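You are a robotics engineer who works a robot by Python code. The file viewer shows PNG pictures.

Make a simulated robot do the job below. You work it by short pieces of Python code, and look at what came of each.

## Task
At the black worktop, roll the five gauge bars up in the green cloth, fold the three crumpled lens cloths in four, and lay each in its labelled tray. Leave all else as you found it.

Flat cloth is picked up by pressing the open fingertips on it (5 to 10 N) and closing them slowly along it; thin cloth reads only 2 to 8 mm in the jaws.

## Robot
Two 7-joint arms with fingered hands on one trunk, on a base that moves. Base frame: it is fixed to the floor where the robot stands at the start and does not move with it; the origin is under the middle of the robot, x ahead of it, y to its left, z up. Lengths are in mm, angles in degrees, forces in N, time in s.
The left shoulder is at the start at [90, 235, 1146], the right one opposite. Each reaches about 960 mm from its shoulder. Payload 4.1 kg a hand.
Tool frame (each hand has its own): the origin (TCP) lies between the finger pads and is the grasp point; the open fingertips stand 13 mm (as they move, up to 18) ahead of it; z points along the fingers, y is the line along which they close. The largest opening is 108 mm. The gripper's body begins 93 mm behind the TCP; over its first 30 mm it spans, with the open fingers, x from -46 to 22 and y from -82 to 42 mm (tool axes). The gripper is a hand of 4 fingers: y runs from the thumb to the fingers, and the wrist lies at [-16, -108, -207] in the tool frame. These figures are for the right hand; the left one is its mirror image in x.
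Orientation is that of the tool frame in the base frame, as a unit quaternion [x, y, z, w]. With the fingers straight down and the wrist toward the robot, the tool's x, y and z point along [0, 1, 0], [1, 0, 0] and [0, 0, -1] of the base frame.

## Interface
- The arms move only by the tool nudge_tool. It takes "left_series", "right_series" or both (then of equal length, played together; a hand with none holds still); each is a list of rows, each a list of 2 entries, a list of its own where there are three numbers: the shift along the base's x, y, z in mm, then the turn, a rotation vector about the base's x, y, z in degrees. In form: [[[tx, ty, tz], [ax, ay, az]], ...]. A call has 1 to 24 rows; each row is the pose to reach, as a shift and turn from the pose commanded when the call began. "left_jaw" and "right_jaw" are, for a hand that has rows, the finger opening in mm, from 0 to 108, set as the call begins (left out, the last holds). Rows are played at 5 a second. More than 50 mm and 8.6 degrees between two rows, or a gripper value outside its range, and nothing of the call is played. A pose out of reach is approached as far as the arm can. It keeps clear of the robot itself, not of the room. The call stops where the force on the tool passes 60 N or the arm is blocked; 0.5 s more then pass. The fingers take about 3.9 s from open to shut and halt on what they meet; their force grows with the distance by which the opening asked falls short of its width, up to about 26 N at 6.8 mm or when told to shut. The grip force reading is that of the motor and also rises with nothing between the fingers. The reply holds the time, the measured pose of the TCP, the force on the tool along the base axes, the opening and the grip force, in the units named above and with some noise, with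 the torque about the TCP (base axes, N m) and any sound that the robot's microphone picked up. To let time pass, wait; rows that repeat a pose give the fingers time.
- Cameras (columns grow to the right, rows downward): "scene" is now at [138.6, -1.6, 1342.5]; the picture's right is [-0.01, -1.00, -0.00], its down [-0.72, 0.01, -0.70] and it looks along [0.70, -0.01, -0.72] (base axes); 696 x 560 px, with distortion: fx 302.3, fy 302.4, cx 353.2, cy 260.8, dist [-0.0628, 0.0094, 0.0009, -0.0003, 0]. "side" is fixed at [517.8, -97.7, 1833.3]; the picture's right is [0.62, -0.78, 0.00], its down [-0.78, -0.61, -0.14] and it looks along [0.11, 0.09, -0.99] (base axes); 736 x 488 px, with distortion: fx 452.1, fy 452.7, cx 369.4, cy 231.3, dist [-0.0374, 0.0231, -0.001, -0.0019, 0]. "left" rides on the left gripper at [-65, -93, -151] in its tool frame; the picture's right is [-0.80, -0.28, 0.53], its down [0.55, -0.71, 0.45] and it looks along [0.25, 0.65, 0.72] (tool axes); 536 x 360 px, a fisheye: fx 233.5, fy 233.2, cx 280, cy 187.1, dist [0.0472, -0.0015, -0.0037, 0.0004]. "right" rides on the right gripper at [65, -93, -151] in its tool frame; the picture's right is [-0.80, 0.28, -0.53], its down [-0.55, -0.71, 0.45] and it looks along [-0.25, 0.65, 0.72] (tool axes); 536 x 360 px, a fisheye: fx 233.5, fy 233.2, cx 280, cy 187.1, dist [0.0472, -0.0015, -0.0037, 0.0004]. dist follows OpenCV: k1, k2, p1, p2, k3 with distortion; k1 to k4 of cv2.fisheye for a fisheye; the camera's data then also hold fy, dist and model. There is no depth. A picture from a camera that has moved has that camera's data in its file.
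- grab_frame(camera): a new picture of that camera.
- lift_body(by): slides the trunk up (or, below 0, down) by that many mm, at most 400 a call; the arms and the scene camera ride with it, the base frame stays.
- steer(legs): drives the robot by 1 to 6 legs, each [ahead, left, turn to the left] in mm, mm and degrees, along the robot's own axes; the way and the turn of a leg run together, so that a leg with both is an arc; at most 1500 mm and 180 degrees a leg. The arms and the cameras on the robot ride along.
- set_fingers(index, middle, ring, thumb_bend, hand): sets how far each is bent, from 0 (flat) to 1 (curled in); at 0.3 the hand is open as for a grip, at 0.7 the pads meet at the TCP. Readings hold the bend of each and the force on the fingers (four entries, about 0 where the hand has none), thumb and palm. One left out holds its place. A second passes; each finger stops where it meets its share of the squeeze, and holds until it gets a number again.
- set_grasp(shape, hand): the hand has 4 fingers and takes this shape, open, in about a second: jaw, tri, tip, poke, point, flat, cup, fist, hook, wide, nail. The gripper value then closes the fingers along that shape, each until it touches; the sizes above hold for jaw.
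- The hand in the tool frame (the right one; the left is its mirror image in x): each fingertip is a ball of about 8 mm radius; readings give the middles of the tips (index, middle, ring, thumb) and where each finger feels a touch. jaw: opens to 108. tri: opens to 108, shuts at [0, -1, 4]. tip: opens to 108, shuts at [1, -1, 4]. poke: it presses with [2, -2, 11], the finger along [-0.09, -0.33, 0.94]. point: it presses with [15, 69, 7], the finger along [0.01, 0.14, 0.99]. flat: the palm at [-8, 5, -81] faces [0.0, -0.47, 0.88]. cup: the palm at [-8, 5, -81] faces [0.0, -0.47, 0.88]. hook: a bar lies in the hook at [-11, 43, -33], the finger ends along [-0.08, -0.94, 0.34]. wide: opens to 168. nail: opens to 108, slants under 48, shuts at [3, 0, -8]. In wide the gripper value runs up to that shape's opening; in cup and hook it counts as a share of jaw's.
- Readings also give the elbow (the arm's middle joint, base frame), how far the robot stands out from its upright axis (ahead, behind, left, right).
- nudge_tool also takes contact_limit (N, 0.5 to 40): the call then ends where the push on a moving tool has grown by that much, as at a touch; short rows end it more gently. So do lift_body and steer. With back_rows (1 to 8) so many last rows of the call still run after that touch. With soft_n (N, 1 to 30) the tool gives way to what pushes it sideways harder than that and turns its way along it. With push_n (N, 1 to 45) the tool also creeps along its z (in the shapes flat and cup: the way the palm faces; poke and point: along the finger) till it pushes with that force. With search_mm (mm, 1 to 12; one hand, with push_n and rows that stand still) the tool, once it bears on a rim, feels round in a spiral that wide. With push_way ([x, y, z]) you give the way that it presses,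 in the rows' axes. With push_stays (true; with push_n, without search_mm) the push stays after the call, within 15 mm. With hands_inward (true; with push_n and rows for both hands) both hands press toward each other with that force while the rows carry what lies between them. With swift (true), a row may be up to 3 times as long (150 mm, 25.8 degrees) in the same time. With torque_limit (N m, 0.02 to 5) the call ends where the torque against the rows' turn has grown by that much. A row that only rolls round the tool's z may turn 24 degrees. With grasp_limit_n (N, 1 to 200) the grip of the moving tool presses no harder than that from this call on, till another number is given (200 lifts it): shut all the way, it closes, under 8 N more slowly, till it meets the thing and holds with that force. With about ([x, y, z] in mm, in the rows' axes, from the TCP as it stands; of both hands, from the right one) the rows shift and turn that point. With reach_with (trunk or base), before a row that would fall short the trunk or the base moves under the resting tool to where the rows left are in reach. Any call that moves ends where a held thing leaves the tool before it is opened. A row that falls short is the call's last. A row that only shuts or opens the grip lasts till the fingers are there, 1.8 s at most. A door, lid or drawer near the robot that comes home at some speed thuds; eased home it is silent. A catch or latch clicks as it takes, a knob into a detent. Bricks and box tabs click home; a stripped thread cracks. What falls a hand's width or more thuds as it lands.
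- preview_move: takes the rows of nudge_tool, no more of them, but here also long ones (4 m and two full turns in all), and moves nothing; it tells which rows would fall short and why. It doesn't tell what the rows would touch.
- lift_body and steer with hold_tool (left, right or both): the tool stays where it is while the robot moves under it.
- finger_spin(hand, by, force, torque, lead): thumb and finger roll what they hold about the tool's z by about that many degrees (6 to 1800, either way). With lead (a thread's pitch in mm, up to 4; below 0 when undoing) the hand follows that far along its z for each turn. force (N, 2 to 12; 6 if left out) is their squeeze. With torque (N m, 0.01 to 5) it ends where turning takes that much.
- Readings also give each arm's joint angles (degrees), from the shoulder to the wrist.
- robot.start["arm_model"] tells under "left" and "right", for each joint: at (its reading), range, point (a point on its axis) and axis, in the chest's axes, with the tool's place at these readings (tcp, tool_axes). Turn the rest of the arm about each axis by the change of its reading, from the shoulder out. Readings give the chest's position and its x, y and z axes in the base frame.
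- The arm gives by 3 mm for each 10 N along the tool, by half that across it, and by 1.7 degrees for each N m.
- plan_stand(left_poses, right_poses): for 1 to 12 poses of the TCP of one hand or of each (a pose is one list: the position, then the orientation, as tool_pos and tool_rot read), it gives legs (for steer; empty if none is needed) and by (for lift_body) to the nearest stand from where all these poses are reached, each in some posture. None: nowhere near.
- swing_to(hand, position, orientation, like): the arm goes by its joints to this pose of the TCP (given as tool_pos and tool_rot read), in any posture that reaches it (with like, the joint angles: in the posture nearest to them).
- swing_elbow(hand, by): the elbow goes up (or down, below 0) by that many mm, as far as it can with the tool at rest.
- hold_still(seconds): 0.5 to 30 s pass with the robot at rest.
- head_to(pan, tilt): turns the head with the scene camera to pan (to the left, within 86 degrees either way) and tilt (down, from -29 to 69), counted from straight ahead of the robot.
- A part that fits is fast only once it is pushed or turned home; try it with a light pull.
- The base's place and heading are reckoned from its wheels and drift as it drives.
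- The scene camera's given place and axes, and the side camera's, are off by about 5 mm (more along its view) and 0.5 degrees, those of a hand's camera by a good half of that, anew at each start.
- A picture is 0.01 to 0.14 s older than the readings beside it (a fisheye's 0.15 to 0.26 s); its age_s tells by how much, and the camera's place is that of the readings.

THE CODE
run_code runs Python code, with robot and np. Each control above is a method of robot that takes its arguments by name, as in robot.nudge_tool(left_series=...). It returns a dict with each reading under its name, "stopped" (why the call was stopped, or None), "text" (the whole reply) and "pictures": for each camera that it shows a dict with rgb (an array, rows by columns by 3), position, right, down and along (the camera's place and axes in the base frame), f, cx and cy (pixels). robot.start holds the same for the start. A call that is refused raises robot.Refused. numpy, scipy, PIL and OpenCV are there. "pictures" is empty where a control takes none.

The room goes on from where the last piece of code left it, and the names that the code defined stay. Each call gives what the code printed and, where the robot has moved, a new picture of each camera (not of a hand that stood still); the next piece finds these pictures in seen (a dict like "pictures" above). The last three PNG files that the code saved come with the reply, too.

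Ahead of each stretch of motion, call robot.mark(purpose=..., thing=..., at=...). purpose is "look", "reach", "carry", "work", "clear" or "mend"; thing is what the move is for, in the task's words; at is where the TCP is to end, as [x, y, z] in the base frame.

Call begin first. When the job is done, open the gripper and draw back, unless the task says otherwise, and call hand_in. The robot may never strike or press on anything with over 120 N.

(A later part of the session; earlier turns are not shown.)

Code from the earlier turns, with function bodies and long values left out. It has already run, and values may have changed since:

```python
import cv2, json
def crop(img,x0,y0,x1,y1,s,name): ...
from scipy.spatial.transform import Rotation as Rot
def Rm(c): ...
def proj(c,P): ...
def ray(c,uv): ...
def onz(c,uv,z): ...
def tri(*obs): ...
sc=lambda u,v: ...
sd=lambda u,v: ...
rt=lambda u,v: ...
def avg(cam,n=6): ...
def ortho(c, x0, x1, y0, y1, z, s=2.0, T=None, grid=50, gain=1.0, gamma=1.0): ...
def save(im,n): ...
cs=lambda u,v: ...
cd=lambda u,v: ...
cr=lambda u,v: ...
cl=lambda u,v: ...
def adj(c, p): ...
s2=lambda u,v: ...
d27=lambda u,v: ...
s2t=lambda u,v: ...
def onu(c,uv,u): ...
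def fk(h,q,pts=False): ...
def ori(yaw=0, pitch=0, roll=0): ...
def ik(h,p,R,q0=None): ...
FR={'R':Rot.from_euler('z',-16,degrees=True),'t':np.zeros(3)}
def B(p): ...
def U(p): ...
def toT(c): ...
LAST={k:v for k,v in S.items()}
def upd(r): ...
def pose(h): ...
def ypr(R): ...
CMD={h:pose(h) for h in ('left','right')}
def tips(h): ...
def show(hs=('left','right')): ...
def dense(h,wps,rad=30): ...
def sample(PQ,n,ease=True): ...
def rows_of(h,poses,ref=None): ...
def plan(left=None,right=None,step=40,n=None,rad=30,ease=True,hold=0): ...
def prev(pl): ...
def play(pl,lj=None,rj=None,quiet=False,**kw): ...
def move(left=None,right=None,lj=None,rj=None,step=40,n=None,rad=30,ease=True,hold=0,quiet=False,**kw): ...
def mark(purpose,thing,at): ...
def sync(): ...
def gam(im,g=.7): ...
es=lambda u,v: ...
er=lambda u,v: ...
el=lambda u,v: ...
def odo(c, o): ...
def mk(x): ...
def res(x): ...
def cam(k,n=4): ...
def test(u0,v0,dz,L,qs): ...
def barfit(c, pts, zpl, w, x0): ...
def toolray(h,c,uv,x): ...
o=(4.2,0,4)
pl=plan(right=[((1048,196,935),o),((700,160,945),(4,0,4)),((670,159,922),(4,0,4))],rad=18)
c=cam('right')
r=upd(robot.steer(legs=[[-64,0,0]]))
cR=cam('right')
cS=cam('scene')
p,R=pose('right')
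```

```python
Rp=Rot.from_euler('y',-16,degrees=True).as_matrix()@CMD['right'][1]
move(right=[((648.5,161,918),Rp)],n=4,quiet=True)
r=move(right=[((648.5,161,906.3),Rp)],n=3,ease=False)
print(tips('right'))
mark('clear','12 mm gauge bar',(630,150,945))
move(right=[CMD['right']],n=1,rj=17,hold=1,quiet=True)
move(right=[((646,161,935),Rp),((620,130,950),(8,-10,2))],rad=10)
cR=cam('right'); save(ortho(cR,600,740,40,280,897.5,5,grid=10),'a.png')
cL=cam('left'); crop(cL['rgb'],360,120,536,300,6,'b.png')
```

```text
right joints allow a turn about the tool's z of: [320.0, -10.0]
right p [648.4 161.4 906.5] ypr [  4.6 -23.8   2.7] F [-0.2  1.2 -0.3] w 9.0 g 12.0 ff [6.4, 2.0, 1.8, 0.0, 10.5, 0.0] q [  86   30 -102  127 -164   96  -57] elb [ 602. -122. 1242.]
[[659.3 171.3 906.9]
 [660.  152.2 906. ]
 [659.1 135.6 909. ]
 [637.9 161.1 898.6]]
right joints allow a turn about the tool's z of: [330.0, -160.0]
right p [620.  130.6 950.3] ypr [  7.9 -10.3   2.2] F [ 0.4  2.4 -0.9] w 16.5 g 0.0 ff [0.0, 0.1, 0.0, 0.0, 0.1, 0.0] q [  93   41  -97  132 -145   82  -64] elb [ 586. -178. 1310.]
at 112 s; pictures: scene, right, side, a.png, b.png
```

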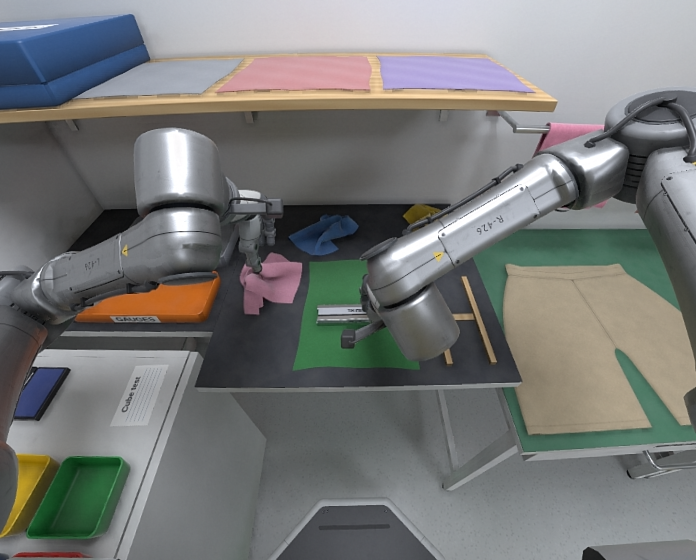

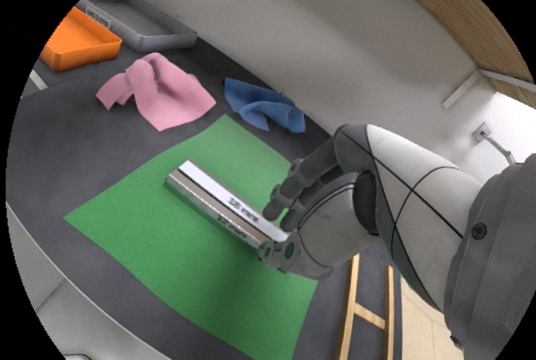

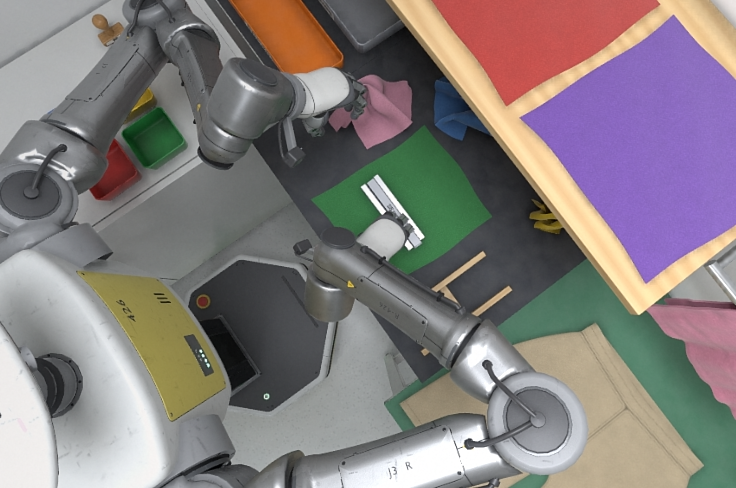

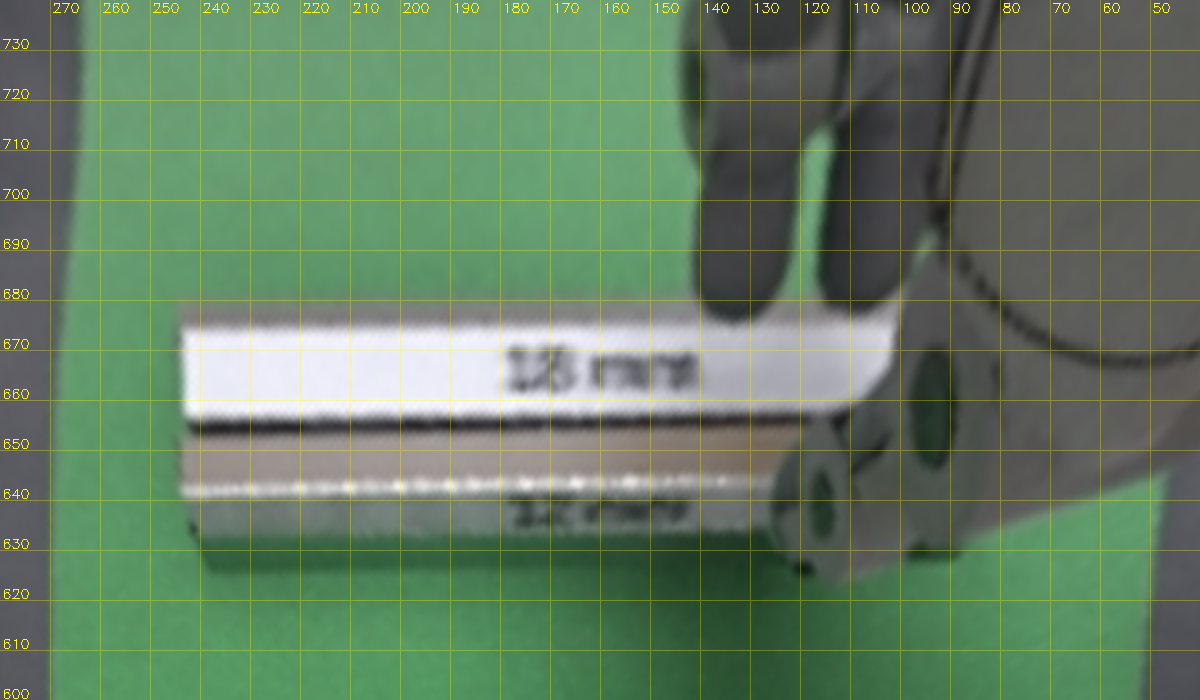

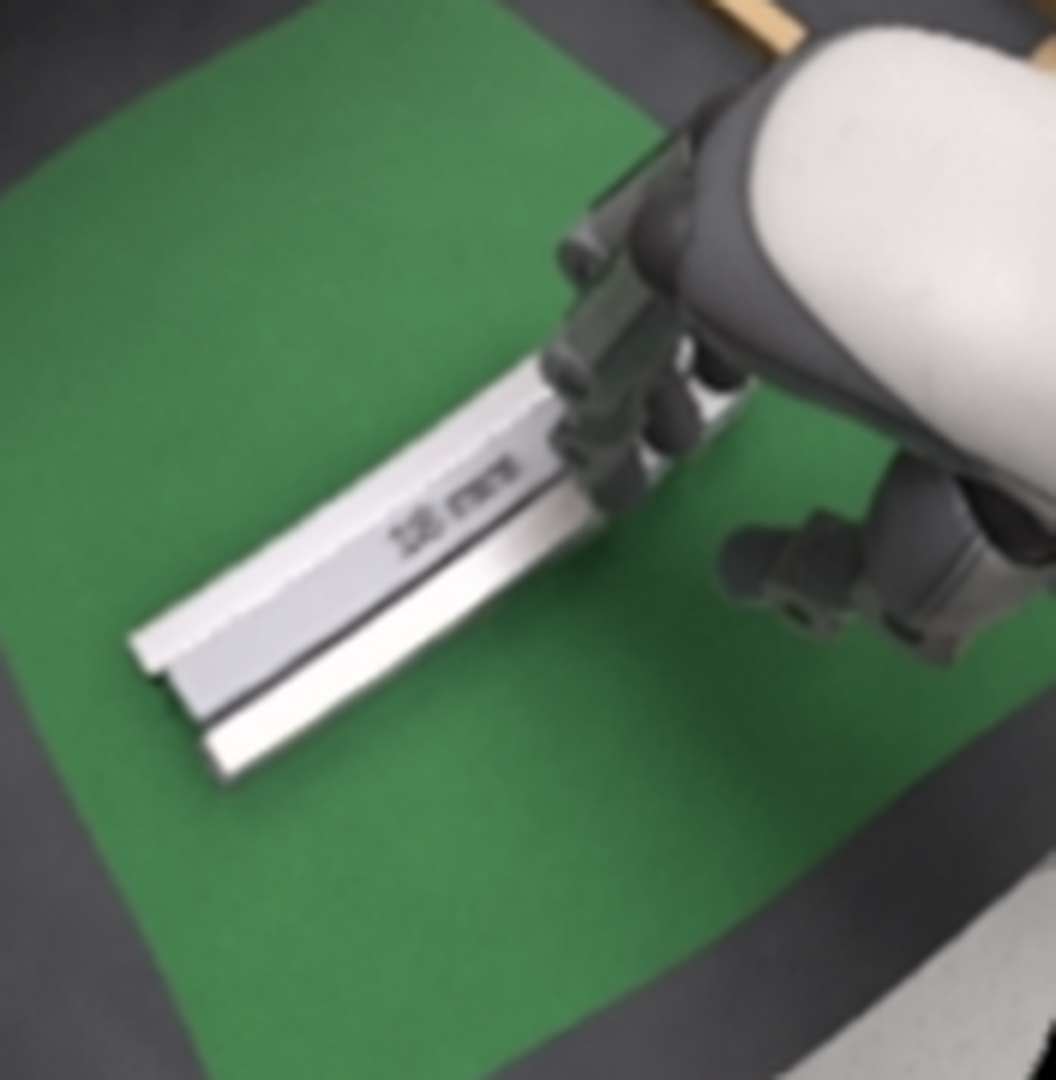

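```python
oL=(-8,0,-3); oR=(8,0,3)
pl=plan(left=[((590,262,960),oL),((575,256,915),oL),((575,256,895),oL)],right=[((575,66,930),oR),((571,66,895),oR)],rad=15)
prev(pl)
mark('reach','green cloth',(571,66,886))
play(pl,lj=30,rj=30,grasp_limit_n=200)
print(tips('left'),tips('right'))
cR=cam('right'); save(ortho(cR,500,720,0,320,873.5,4,grid=10),'a.png')
cL=cam('left'); save(ortho(cL,500,720,0,320,873.5,4,grid=10),'b.png')
```

```text
preview: left hand would fall short: row 2, 3, 4, 5, 6, 7, 8 (row 2: joint 4, 6 at its end (1 is at the shoulder); short by 28.0 mm and 2.0 degrees; another posture of the arm reaches the last pose; with reach_with the robot looks for a place from which the rows are in reach)
left fingertips at the last pose, as now bent (base frame): [[653.0, 68.0, 893.0], [660.0, 84.0, 892.0], [667.0, 100.0, 895.0], [597.0, 105.0, 893.0]]
right fingertips at the last pose, as now bent (base frame): [[588.0, -86.0, 891.0], [585.0, -105.0, 891.0], [584.0, -122.0, 893.0], [554.0, -90.0, 892.0]]
left hand out of reach, approached as far as the arm can: row 2 (row 2: joint 4, 6 at its end (1 is at the shoulder); short by 28.0 mm and 2.0 degrees)|left joints allow a turn about the tool's z of: [260.0, 0.0]|right joints allow a turn about the tool's z of: [340.0, -160.0]
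left p [ 650.   316.2 1083.4] ypr [-0.2  0.2 -0.1] F [-3.1  2.7  2.8] w 28.4 g 0.1 ff [0.1, 0.1, 0.0, 0.0, 0.0, 0.1] q [  52   46  -40  144   47 -116   80] elb [ 504.  621. 1110.]
right p [609.1 114.7 945.4] ypr [ 7.9 -7.8  2.2] F [0.6 2.5 0.6] w 28.6 g 0.0 ff [0.0, 0.0, 0.0, 0.0, 0.1, 0.0] q [  93   43  -98  133 -144   80  -65] elb [ 581. -193. 1311.]
[[ 672.2  307.5 1078.9]
 [ 673.5  326.5 1079. ]
 [ 672.6  342.8 1083.2]
 [ 627.9  317.4 1081. ]] [[628.7 126.7 944.7]
 [633.1 108.3 944. ]
 [635.8  91.7 946.6]
 [586.3 110.8 939.7]]
at 113 s; pictures: scene, right, left, side, a.png, b.png
```

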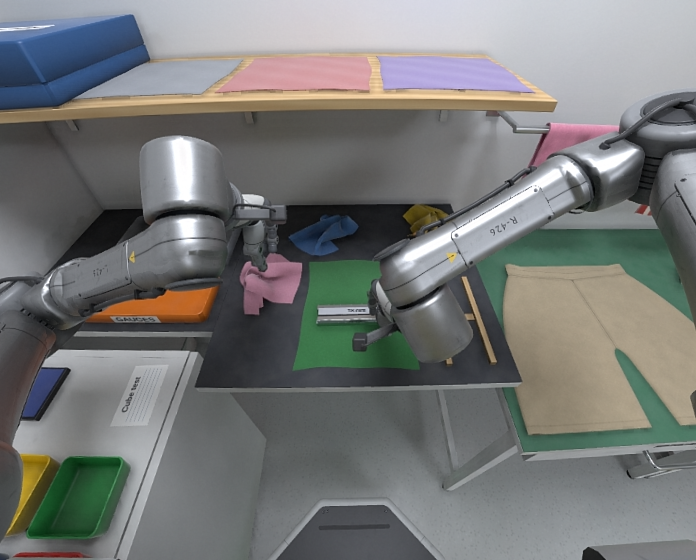

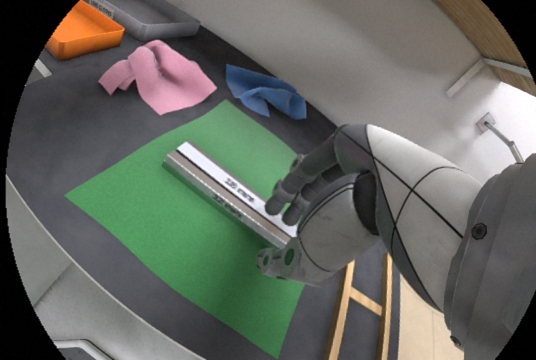

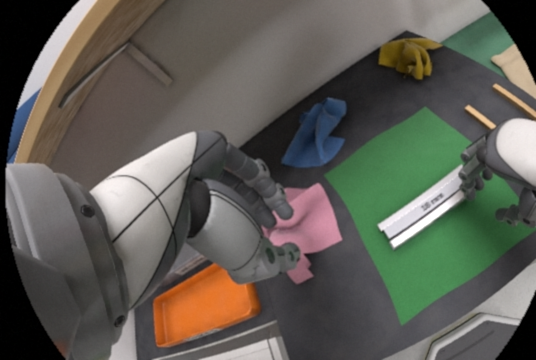

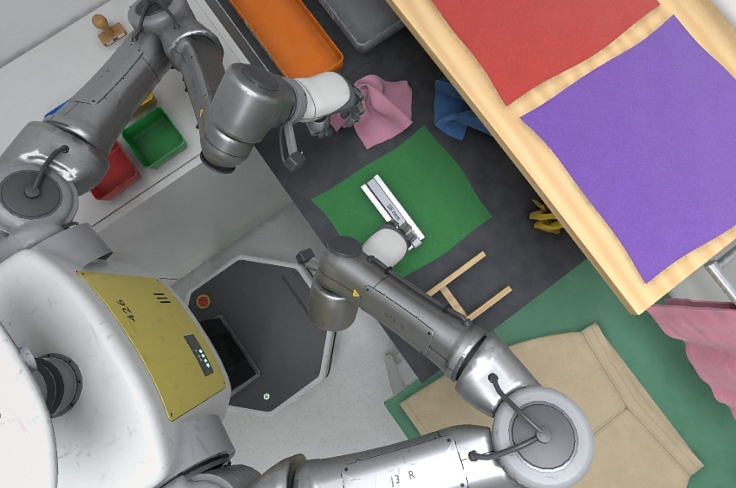

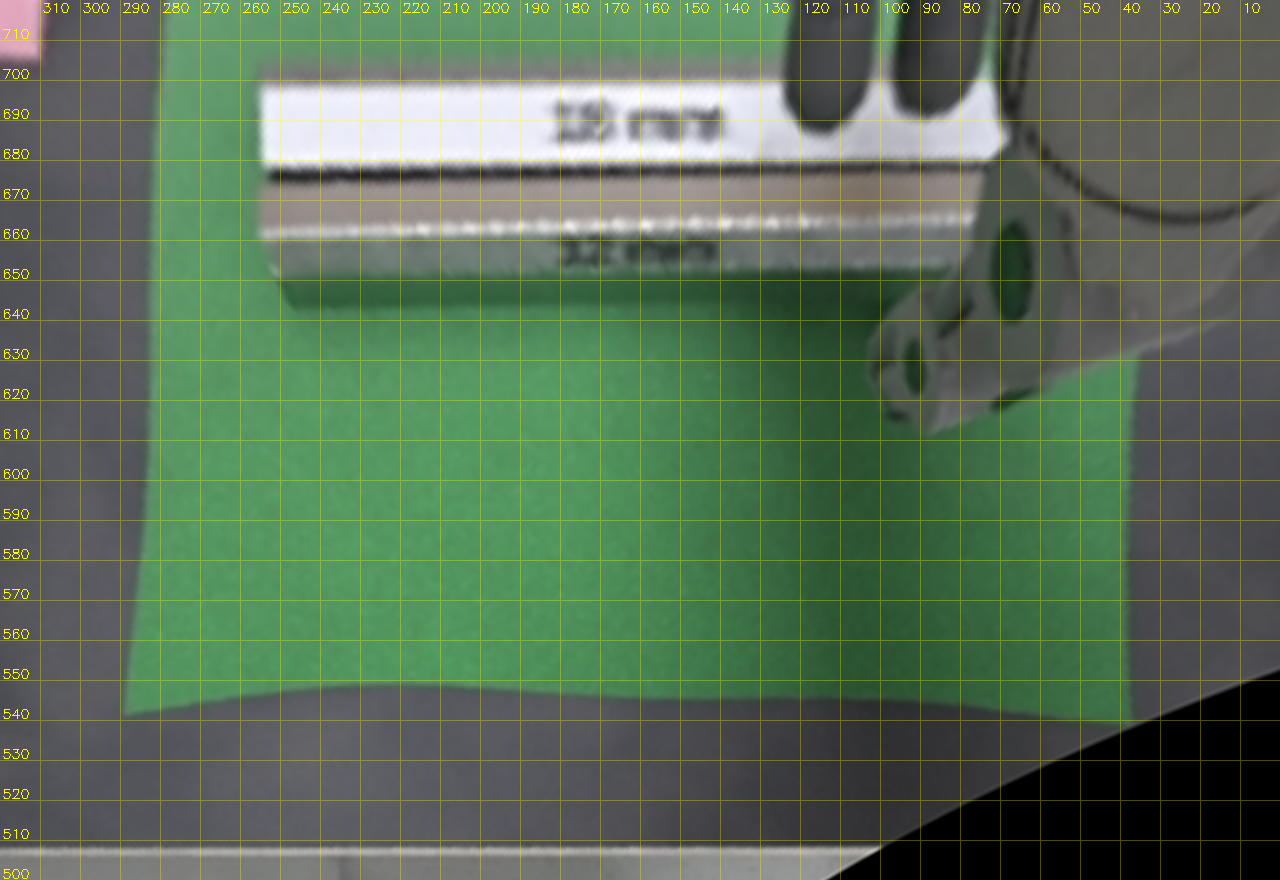

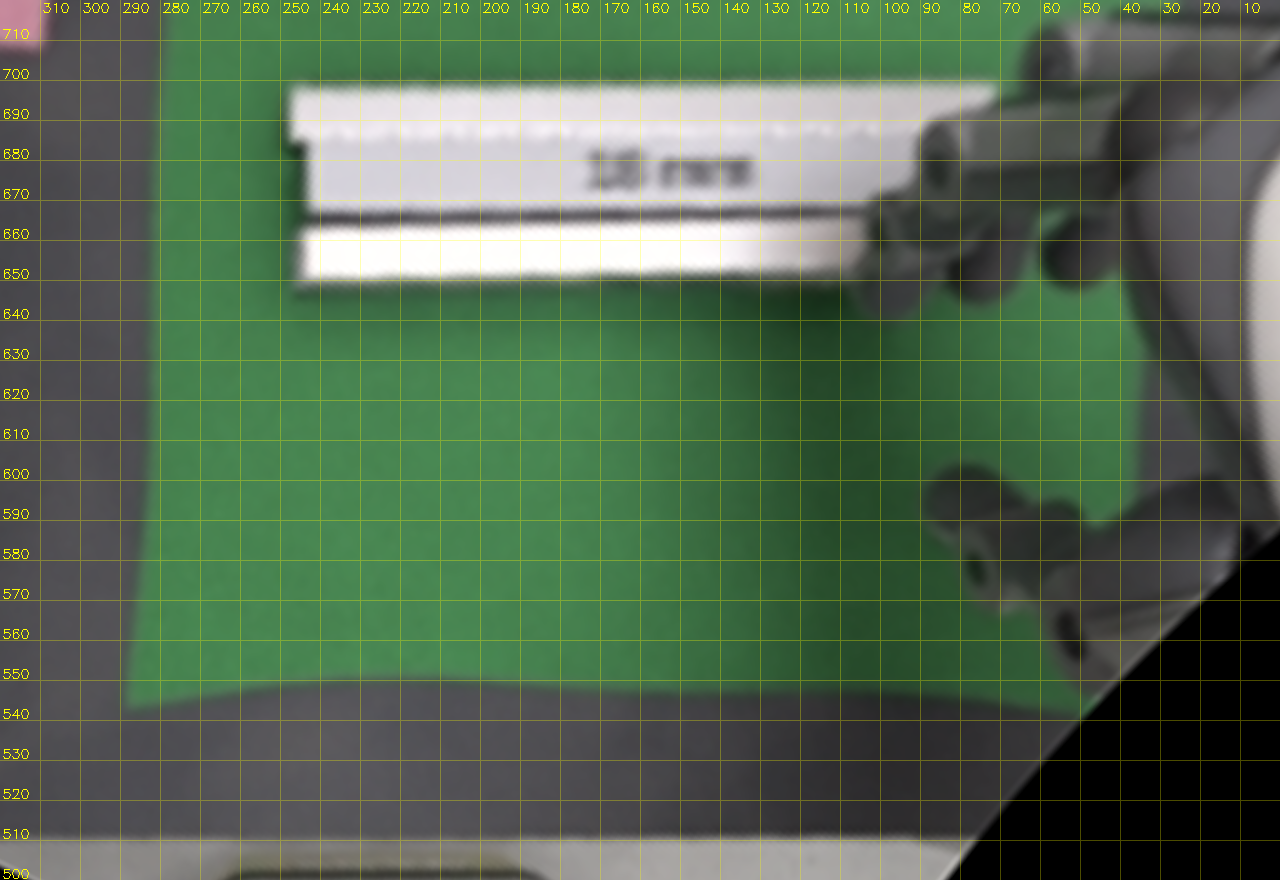

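```python
sync()
def okprev(pl):
    n=len(next(iter(pl.values()))); idx=np.unique(np.linspace(0,n-1,min(n,24)).round().astype(int))
    r=robot.preview_move(**{h+'_series':rows_of(h,[v[i] for i in idx]) for h,v in pl.items()})
    ok=r['text'].startswith('every row is in reach')
    if not ok: print('PREVIEW:',r['text'][:600])
    return ok
_play=play
def play(pl,lj=None,rj=None,quiet=False,force=False,**kw):
    if not force and not okprev(pl): raise RuntimeError('not in reach; nothing moved')
    r=_play(pl,lj,rj,quiet,**kw)
    if 'out of reach' in r['text']: print('FELL SHORT'); sync()
    return r
ch=U(LAST['chest position']); q0=np.array(LAST['left_joint angles'])
for tgt in [(590,270,960),(620,300,1000)]:
    q1,e=ik('left',np.array(tgt)-ch,ori(-8,0,-3),[60,45,-65,130,-145,95,-90]); print(q1,e)
    for t in np.linspace(0,1,9):
        T,Rt,P,Ax=fk('left',q0+(q1-q0)*t,True); print((T+ch).round(),(P[5]+ch).round(),(P[3]+ch).round(),(T+Rt@[-65,-93,-151]+ch).round())
```

```text
[  61.7   54.1  -61.5  135.  -135.5   87.7  -97.6] 0.0009445761682203687
[ 647.  315. 1088.] [ 538.  332. 1294.] [ 507.  620. 1111.] [ 553.  251. 1238.]
[ 704.  260. 1171.] [ 526.  337. 1303.] [ 509.  623. 1120.] [ 534.  250. 1254.]
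[ 708.  217. 1281.] [ 509.  338. 1305.] [ 510.  626. 1128.] [ 527.  258. 1247.]
[ 646.  176. 1371.] [ 490.  335. 1297.] [ 511.  629. 1136.] [ 541.  268. 1243.]
[ 537.  131. 1388.] [ 474.  330. 1281.] [ 511.  632. 1144.] [ 552.  271. 1262.]
[ 439.   96. 1309.] [ 464.  323. 1257.] [ 512.  635. 1152.] [ 534.  258. 1284.]
[ 414.   97. 1162.] [ 462.  317. 1227.] [ 512.  638. 1161.] [ 492.  232. 1269.]
[ 479.  156. 1022.] [ 469.  313. 1196.] [ 512.  641. 1169.] [ 468.  213. 1201.]
[590. 270. 960.] [ 487.  312. 1166.] [ 511.  644. 1177.] [ 490.  226. 1114.]
[  63.3   61.   -56.7  131.6 -127.5   82.8 -104.8] 0.0017643904418040402
[ 647.  315. 1088.] [ 538.  332. 1294.] [ 507.  620. 1111.] [ 553.  251. 1238.]
[ 708.  270. 1172.] [ 530.  340. 1307.] [ 507.  627. 1124.] [ 539.  256. 1255.]
[ 722.  236. 1284.] [ 516.  345. 1312.] [ 507.  634. 1137.] [ 538.  269. 1251.]
[ 670.  200. 1380.] [ 501.  346. 1309.] [ 506.  641. 1149.] [ 558.  286. 1254.]
[ 572.  155. 1409.] [ 489.  343. 1298.] [ 504.  648. 1162.] [ 574.  294. 1282.]
[ 482.  114. 1342.] [ 482.  340. 1279.] [ 502.  655. 1174.] [ 558.  284. 1313.]
[ 457.  110. 1203.] [ 484.  337. 1255.] [ 499.  661. 1186.] [ 519.  257. 1304.]
[ 518.  173. 1064.] [ 496.  337. 1230.] [ 495.  668. 1199.] [ 497.  238. 1240.]
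[ 620.  300. 1000.] [ 517.  342. 1206.] [ 491.  674. 1211.] [ 520.  256. 1154.]
at 113 s; pictures: none, as the robot has not moved
```

```python
mark('reach','green cloth',(575,256,895))
move(right=[((580,72,930),oR),((569,66,895),oR)],rad=15)
tgt=np.array([590,270,950.]); q1,e=ik('left',tgt-ch,ori(*oL),[60,45,-65,130,-145,95,-90])
try:
    r=upd(robot.swing_to(hand='left',position=B(tgt).tolist(),orientation=(FR['R']*Rot.from_matrix(ori(*oL))).as_quat().tolist(),like=q1.tolist()))
    print(r['stopped'],r['text'][-300:])
except robot.Refused as ex: print('refused',ex)
sync(); show()
```

```text
right joints allow a turn about the tool's z of: [300.0, -150.0]
right p [568.4  65.4 895. ] ypr [7.9 0.2 3.3] F [0.7 2.4 0.1] w 28.6 g 0.1 ff [0.1, 0.1, 0.0, 0.0, 0.0, 0.0] q [  87   49 -103  136 -146   74  -65] elb [ 565. -238. 1285.]
None 0, 1286.0]
trunk travel left (down, up): [-743.0, 197.0]
robot x, y, heading: [176.2, 128.0, -15.7]
stands out: [530.0, 290.0, 540.0, 490.0]
chest position: [179.9, 126.1, 1236.5]
chest axes: [[0.9624, -0.2717, -0.0039], [0.2717, 0.9624, -0.0002], [0.0038, -0.0009, 1.0]]
head pan, tilt: [-0.8, 45.5]
left p [590.  270.1 950.2] ypr [-8.   0.1 -2.9] F [-1.3 -0.3  0.6] w 28.6 g 0.1 ff [0.0, 0.1, 0.0, 0.1, 0.0, 0.1] q [  62   54  -63  135 -137   87  -97] elb [ 509.  644. 1174.]
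right p [568.7  65.5 895.3] ypr [7.9 0.2 3.3] F [1.1 2.  0. ] w 28.6 g 0.0 ff [0.0, 0.0, 0.0, 0.0, 0.0, 0.1] q [  87   49 -103  136 -146   74  -65] elb [ 565. -238. 1286.]
at 119 s; pictures: scene, right, left, side
```

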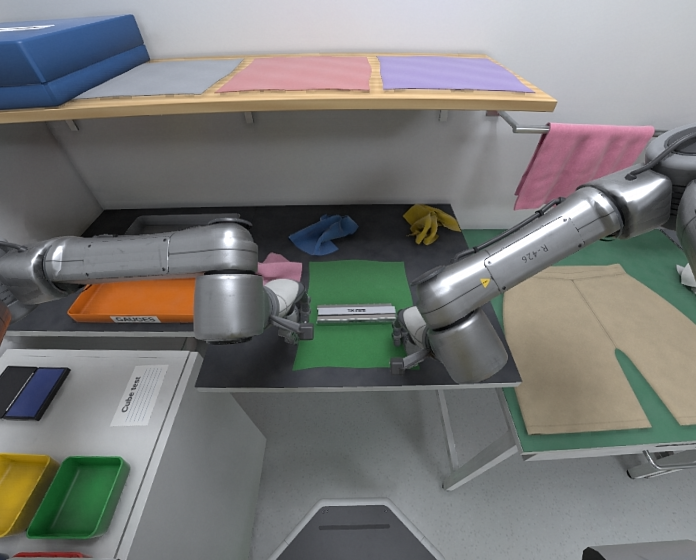

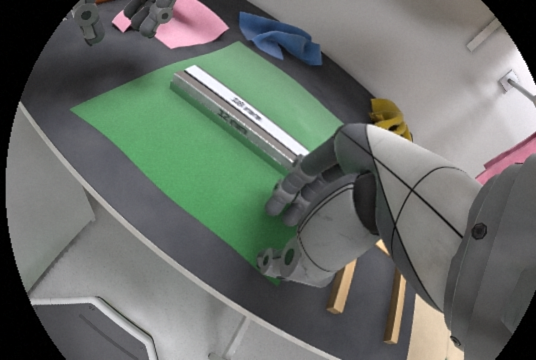

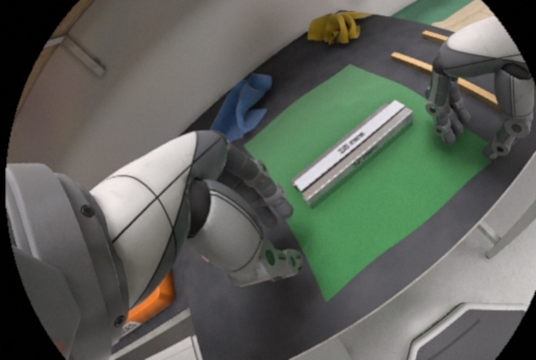

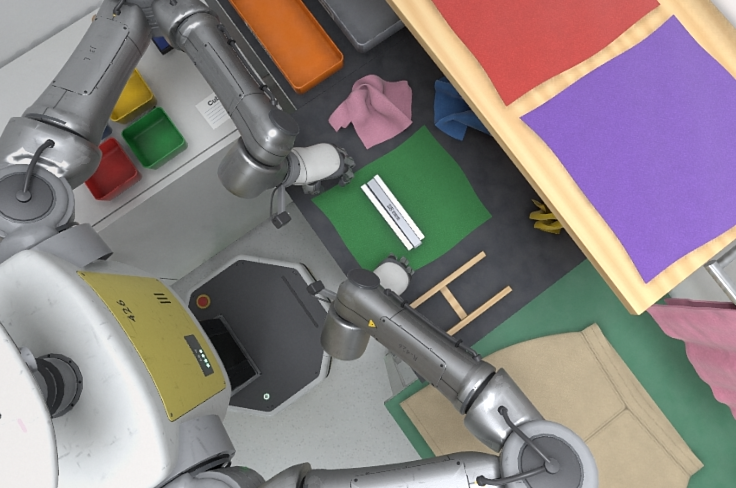

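```python
move(left=[((575,252,915),oL),((574.5,252,889),oL)],right=[((569.5,70,889),oR)],rad=8,step=25)
mark('work','green cloth',(583,70,885))
pL=np.array([574.5,252,886.]); pR=np.array([569.5,70,886.])
r=move(left=[(pL,oL)],right=[(pR,oR)],n=1,hold=5,push_n=7)
print(tips('left'),tips('right'))
```

```text
left joints allow a turn about the tool's z of: [60.0, -300.0]|right joints allow a turn about the tool's z of: [300.0, -150.0]
left p [574.8 252.2 889. ] ypr [-8.   0.1 -2.9] F [-1.5  0.4  2.4] w 28.6 g 0.1 ff [0.1, 0.1, 0.1, 0.0, 0.1, 0.0] q [  57   48  -69  134 -147   87  -94] elb [ 508.  625. 1127.]
right p [570.1  70.1 888.9] ypr [7.9 0.3 2.8] F [-0.2  1.1 -0.1] w 28.6 g 0.1 ff [0.0, 0.0, 0.0, 0.0, 0.0, 0.1] q [  87   48 -103  135 -146   74  -65] elb [ 569. -231. 1280.]
left joints allow a turn about the tool's z of: [60.0, -300.0]|right joints allow a turn about the tool's z of: [300.0, -150.0]
left p [574.4 251.8 883.5] ypr [-8.  -0.1 -3. ] F [-1.9 -0.2  5.4] w 28.8 g 0.1 ff [0.0, 0.0, 0.0, 0.0, 0.0, 0.1] q [  56   48  -69  134 -148   87  -94] elb [ 507.  625. 1123.]
right p [570.3  70.4 883.6] ypr [7.9 0.1 2.7] F [0.2 0.4 8.1] w 30.9 g 0.2 ff [0.0, 0.0, 0.1, 0.0, 0.1, 0.0] q [  86   47 -103  135 -147   74  -65] elb [ 569. -229. 1274.]
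[[595.1 240.  879.6]
 [598.4 258.6 879. ]
 [600.4 275.1 882.1]
 [551.7 255.8 880.5]] [[591.9  82.2 879.8]
 [593.3  63.5 878.3]
 [597.   47.4 881.3]
 [546.8  65.3 880.2]]
at 122 s; pictures: scene, right, left, side
```

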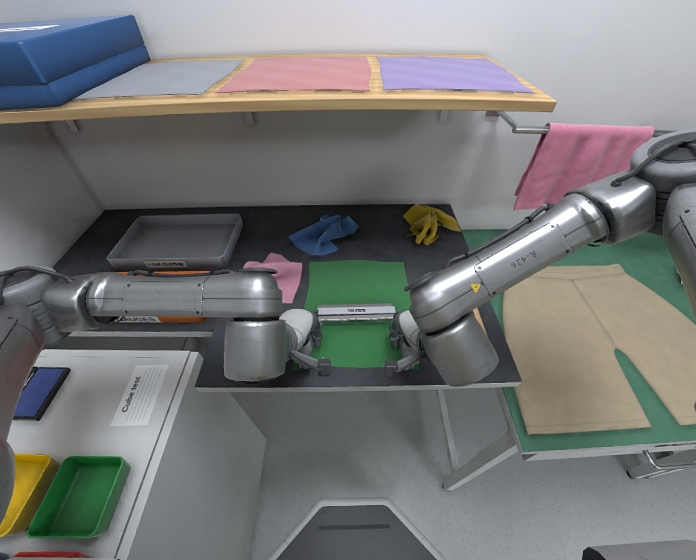

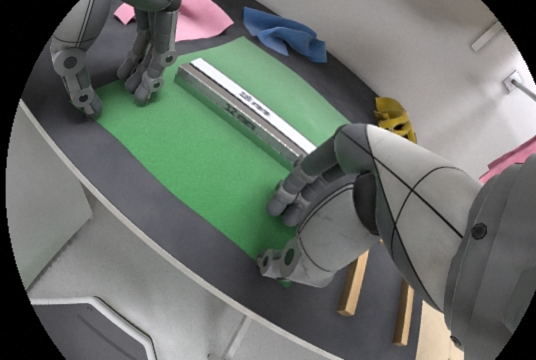

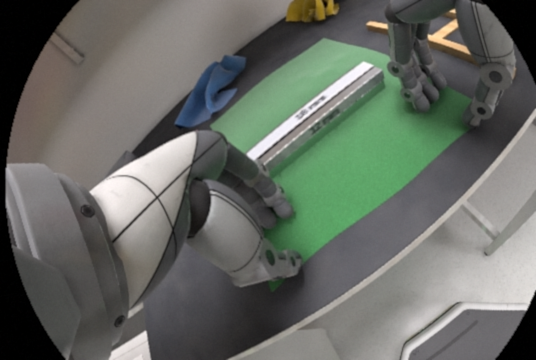

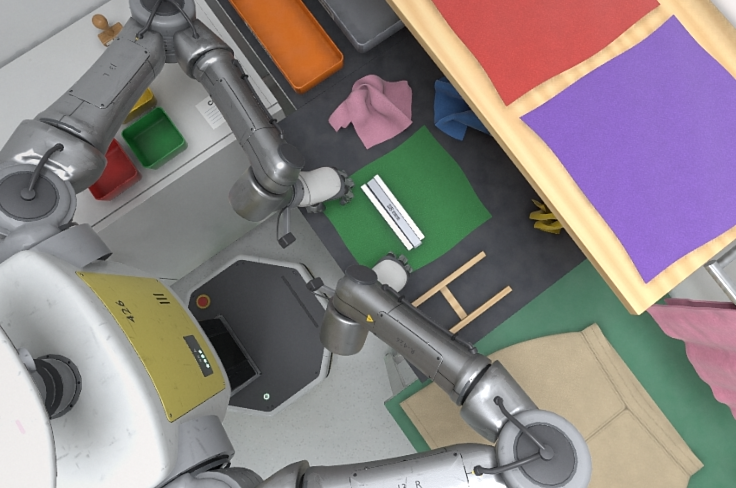

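```python
pl={}
for h in ('left','right'):
    p,R=CMD[h]; pl[h]=[(p+[14*min(1,(i+1)/6),0,0],R) for i in range(12)]
r=play(pl,lj=0,rj=0,push_n=7)
print(tips('left'),tips('right'))
def look2(b=(60,20,400,340),s=2.2):
    global cL,cR
    cR=cam('right'); cL=cam('left')
    x0,y0,x1,y1=b
    a=cv2.resize(cR['rgb'][y0:y1,x0:x1],None,fx=s,fy=s,interpolation=cv2.INTER_CUBIC); d=cv2.resize(cL['rgb'][y0:y1,560-x1:min(536,560-x0)],None,fx=s,fy=s,interpolation=cv2.INTER_CUBIC)
    save(gam(np.hstack([d,a]),.8),'a.png')
look2((40,0,340,340),2.6)
```

```text
left joints allow a turn about the tool's z of: [60.0, -300.0]|right joints allow a turn about the tool's z of: [300.0, -140.0]
left p [587.9 250.9 881.7] ypr [-8.  0. -3.] F [0.6 0.5 3.8] w 0.0 g 25.7 ff [0.0, 0.0, 0.0, 0.0, 0.0, 0.0] q [  57   48  -69  131 -148   85  -96] elb [ 508.  625. 1126.]
right p [583.1  69.5 882. ] ypr [ 7.8 -0.1  2.7] F [-0.9 -1.1  8.2] w 0.1 g 26.4 ff [0.0, 0.0, 0.0, 0.1, 0.0, 0.1] q [  86   48 -103  133 -147   72  -67] elb [ 568. -232. 1277.]
[[587.3 240.8 877.8]
 [585.3 262.5 879.8]
 [591.9 277.6 880.6]
 [582.7 249.9 880.6]] [[581.8  78.7 878.3]
 [589.3  59.7 881.9]
 [588.5  43.2 879.8]
 [576.9  70.6 881.4]]
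at 125 s; pictures: scene, right, left, side, a.png
```

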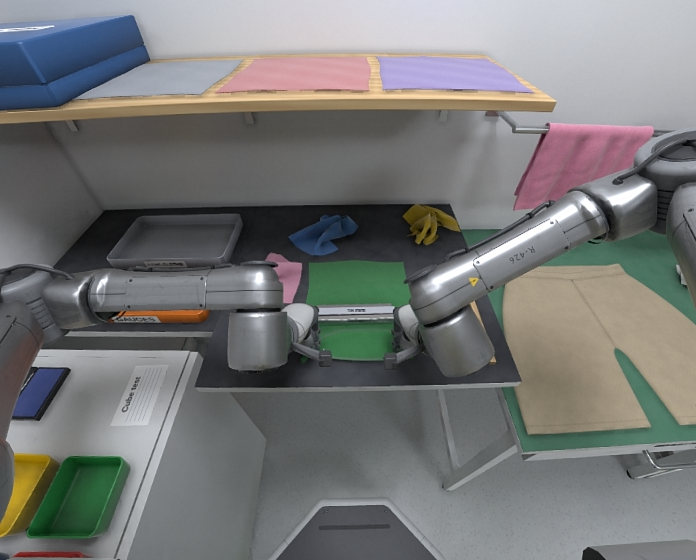

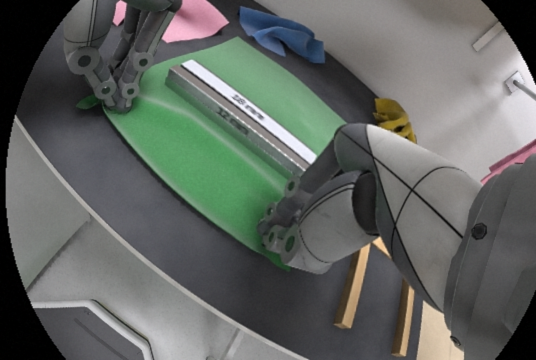

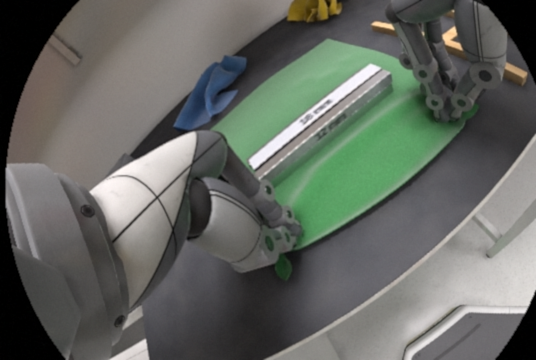

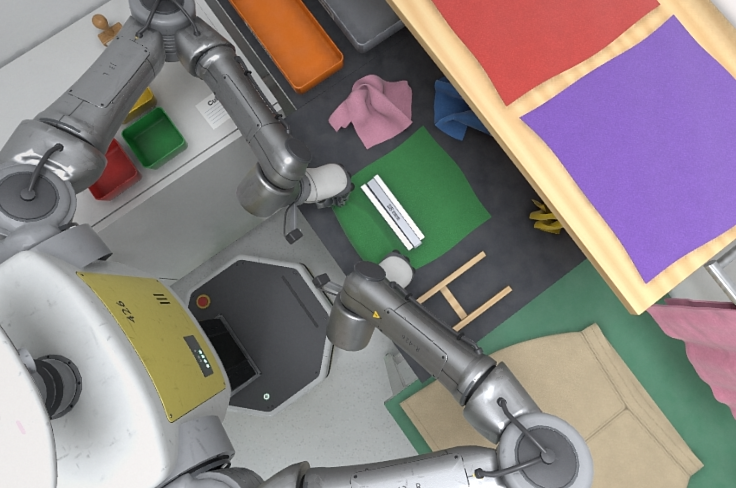

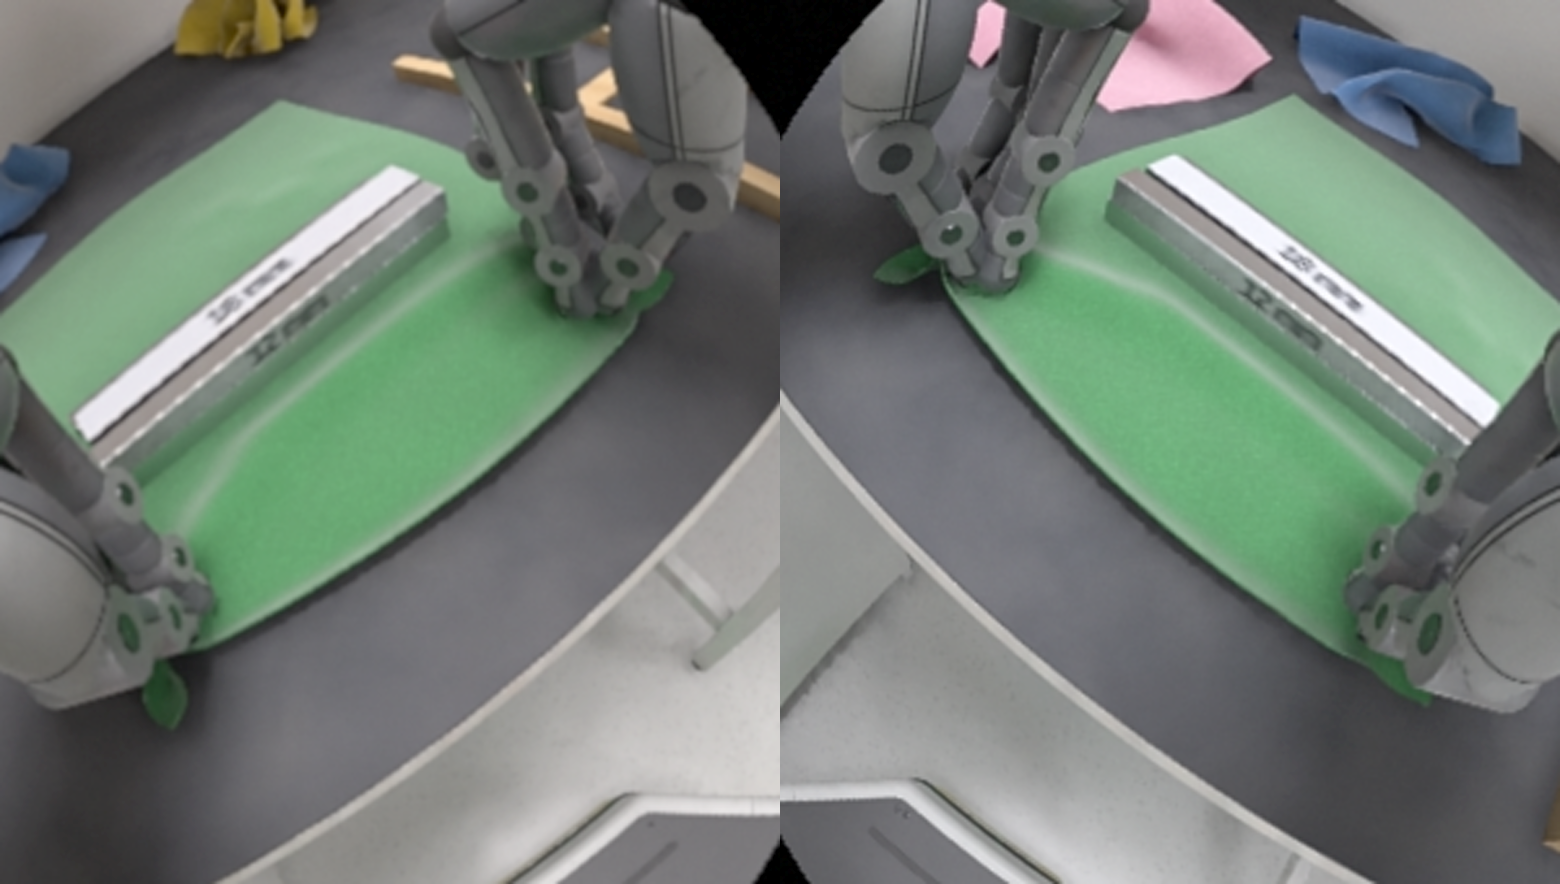

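```python
mark('work','green cloth',(682,70,915))
def arc(v,o,pts): return [((u,v,z),(o[0],pt,o[2])) for u,z,pt in pts]
pts=[(596,908,0),(616,930,3),(644,938,8)]
move(left=arc(252,oL,pts),right=arc(69,oR,pts),n=9,rad=8)
look2((40,0,340,340),2.6)
```

```text
STOPPED: stopped in row 6 (right hand): the held thing left the tool; the commanded pose is now the measured one
left joints allow a turn about the tool's z of: [50.0, -300.0]|right joints allow a turn about the tool's z of: [300.0, -140.0]|stopped in row 6 (right hand): the held thing left the tool; the commanded pose is now the measured one
left p [616.4 252.5 926. ] ypr [-8.1  3.  -2.9] F [-1.6  1.8  0.6] w 0.0 g 26.0 ff [0.0, 0.1, 0.1, 0.0, 0.0, 0.1] q [  62   50  -65  127 -136   84 -100] elb [ 520.  625. 1164.]
right p [616.2  69.6 924.3] ypr [8.2 3.2 3. ] F [-0.7  1.1 -0.6] w 0.0 g 20.9 ff [0.1, 0.1, 0.1, 0.1, 0.1, 0.0] q [  93   52 -102  128 -134   63  -76] elb [ 556. -244. 1326.]
at 127 s; pictures: scene, right, left, side, a.png
```

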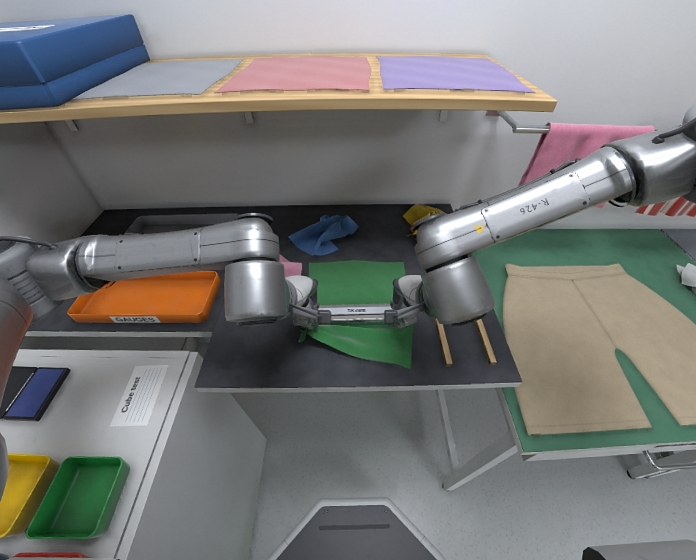

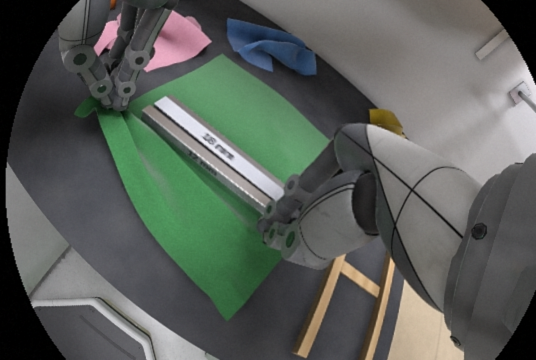

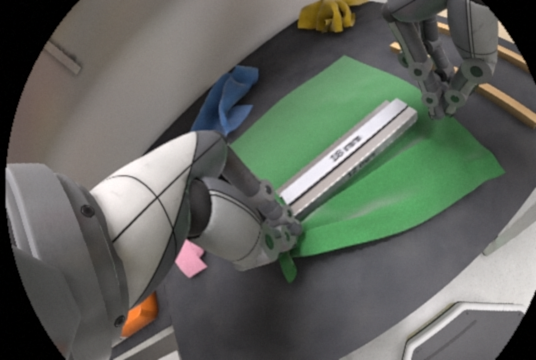

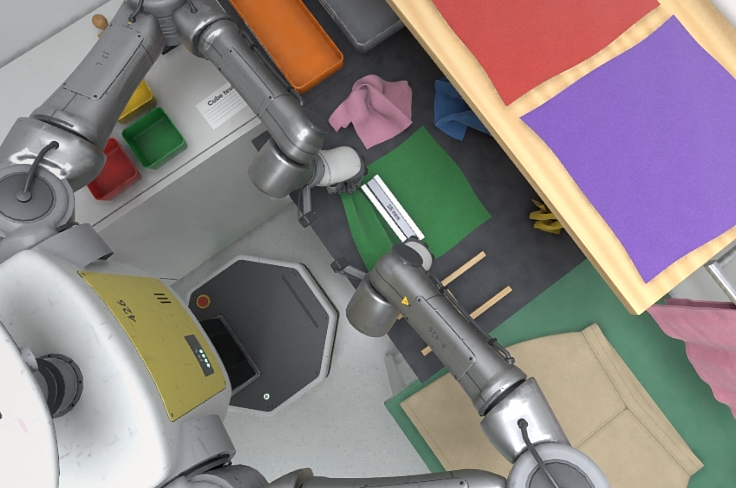

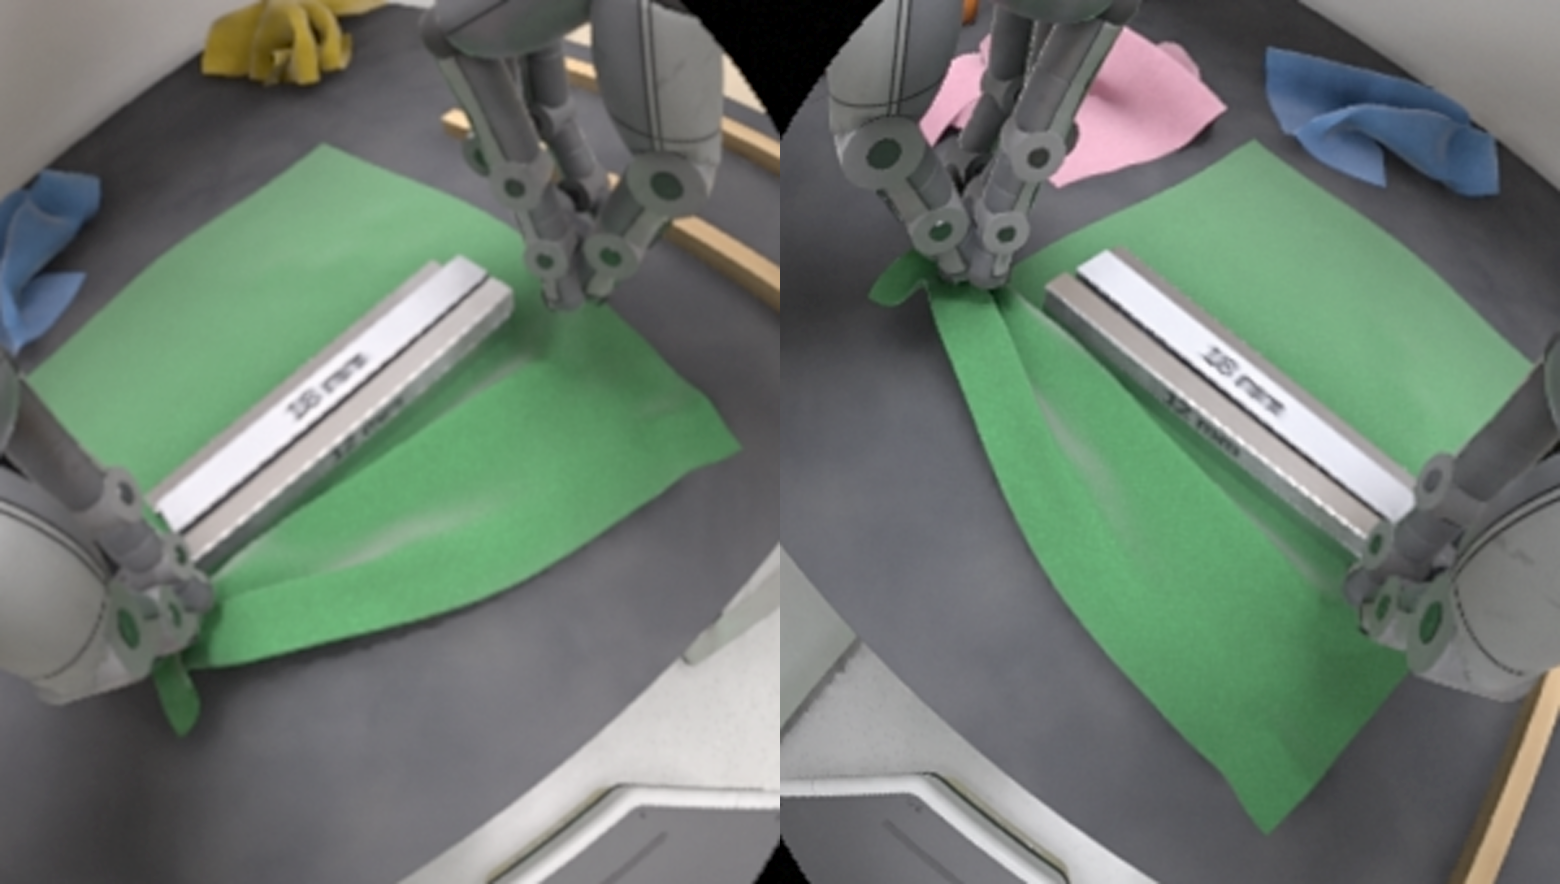

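```python
cD=cam('side'); cS=cam('scene')
save(np.hstack([ortho(cR,500,720,0,320,873.5,2.4,grid=20),ortho(cL,500,720,0,320,873.5,2.4,grid=20)]),'a.png')
save(np.hstack([ortho(cS,500,720,0,320,873.5,2.4,grid=20),ortho(cD,500,720,0,320,873.5,2.4,grid=20)]),'b.png')
print(LAST['left_fingertips'],LAST['right_fingertips'],LAST['left_bend'],LAST['right_bend'],LAST.get('left_touch'))
```

```text
[[-10.2, 1.1, 2.9], [9.4, -4.8, 1.6], [27.0, 0.2, -0.3], [-2.6, -3.3, 1.0]] [[9.9, 4.6, 5.6], [-9.7, 3.6, 0.0], [-26.7, 4.5, 0.6], [2.0, -2.0, 0.5]] [0.7, 0.73, 0.72, 0.7] [0.7, 0.72, 0.71, 0.71] None
at 127 s; pictures: a.png, b.png
```

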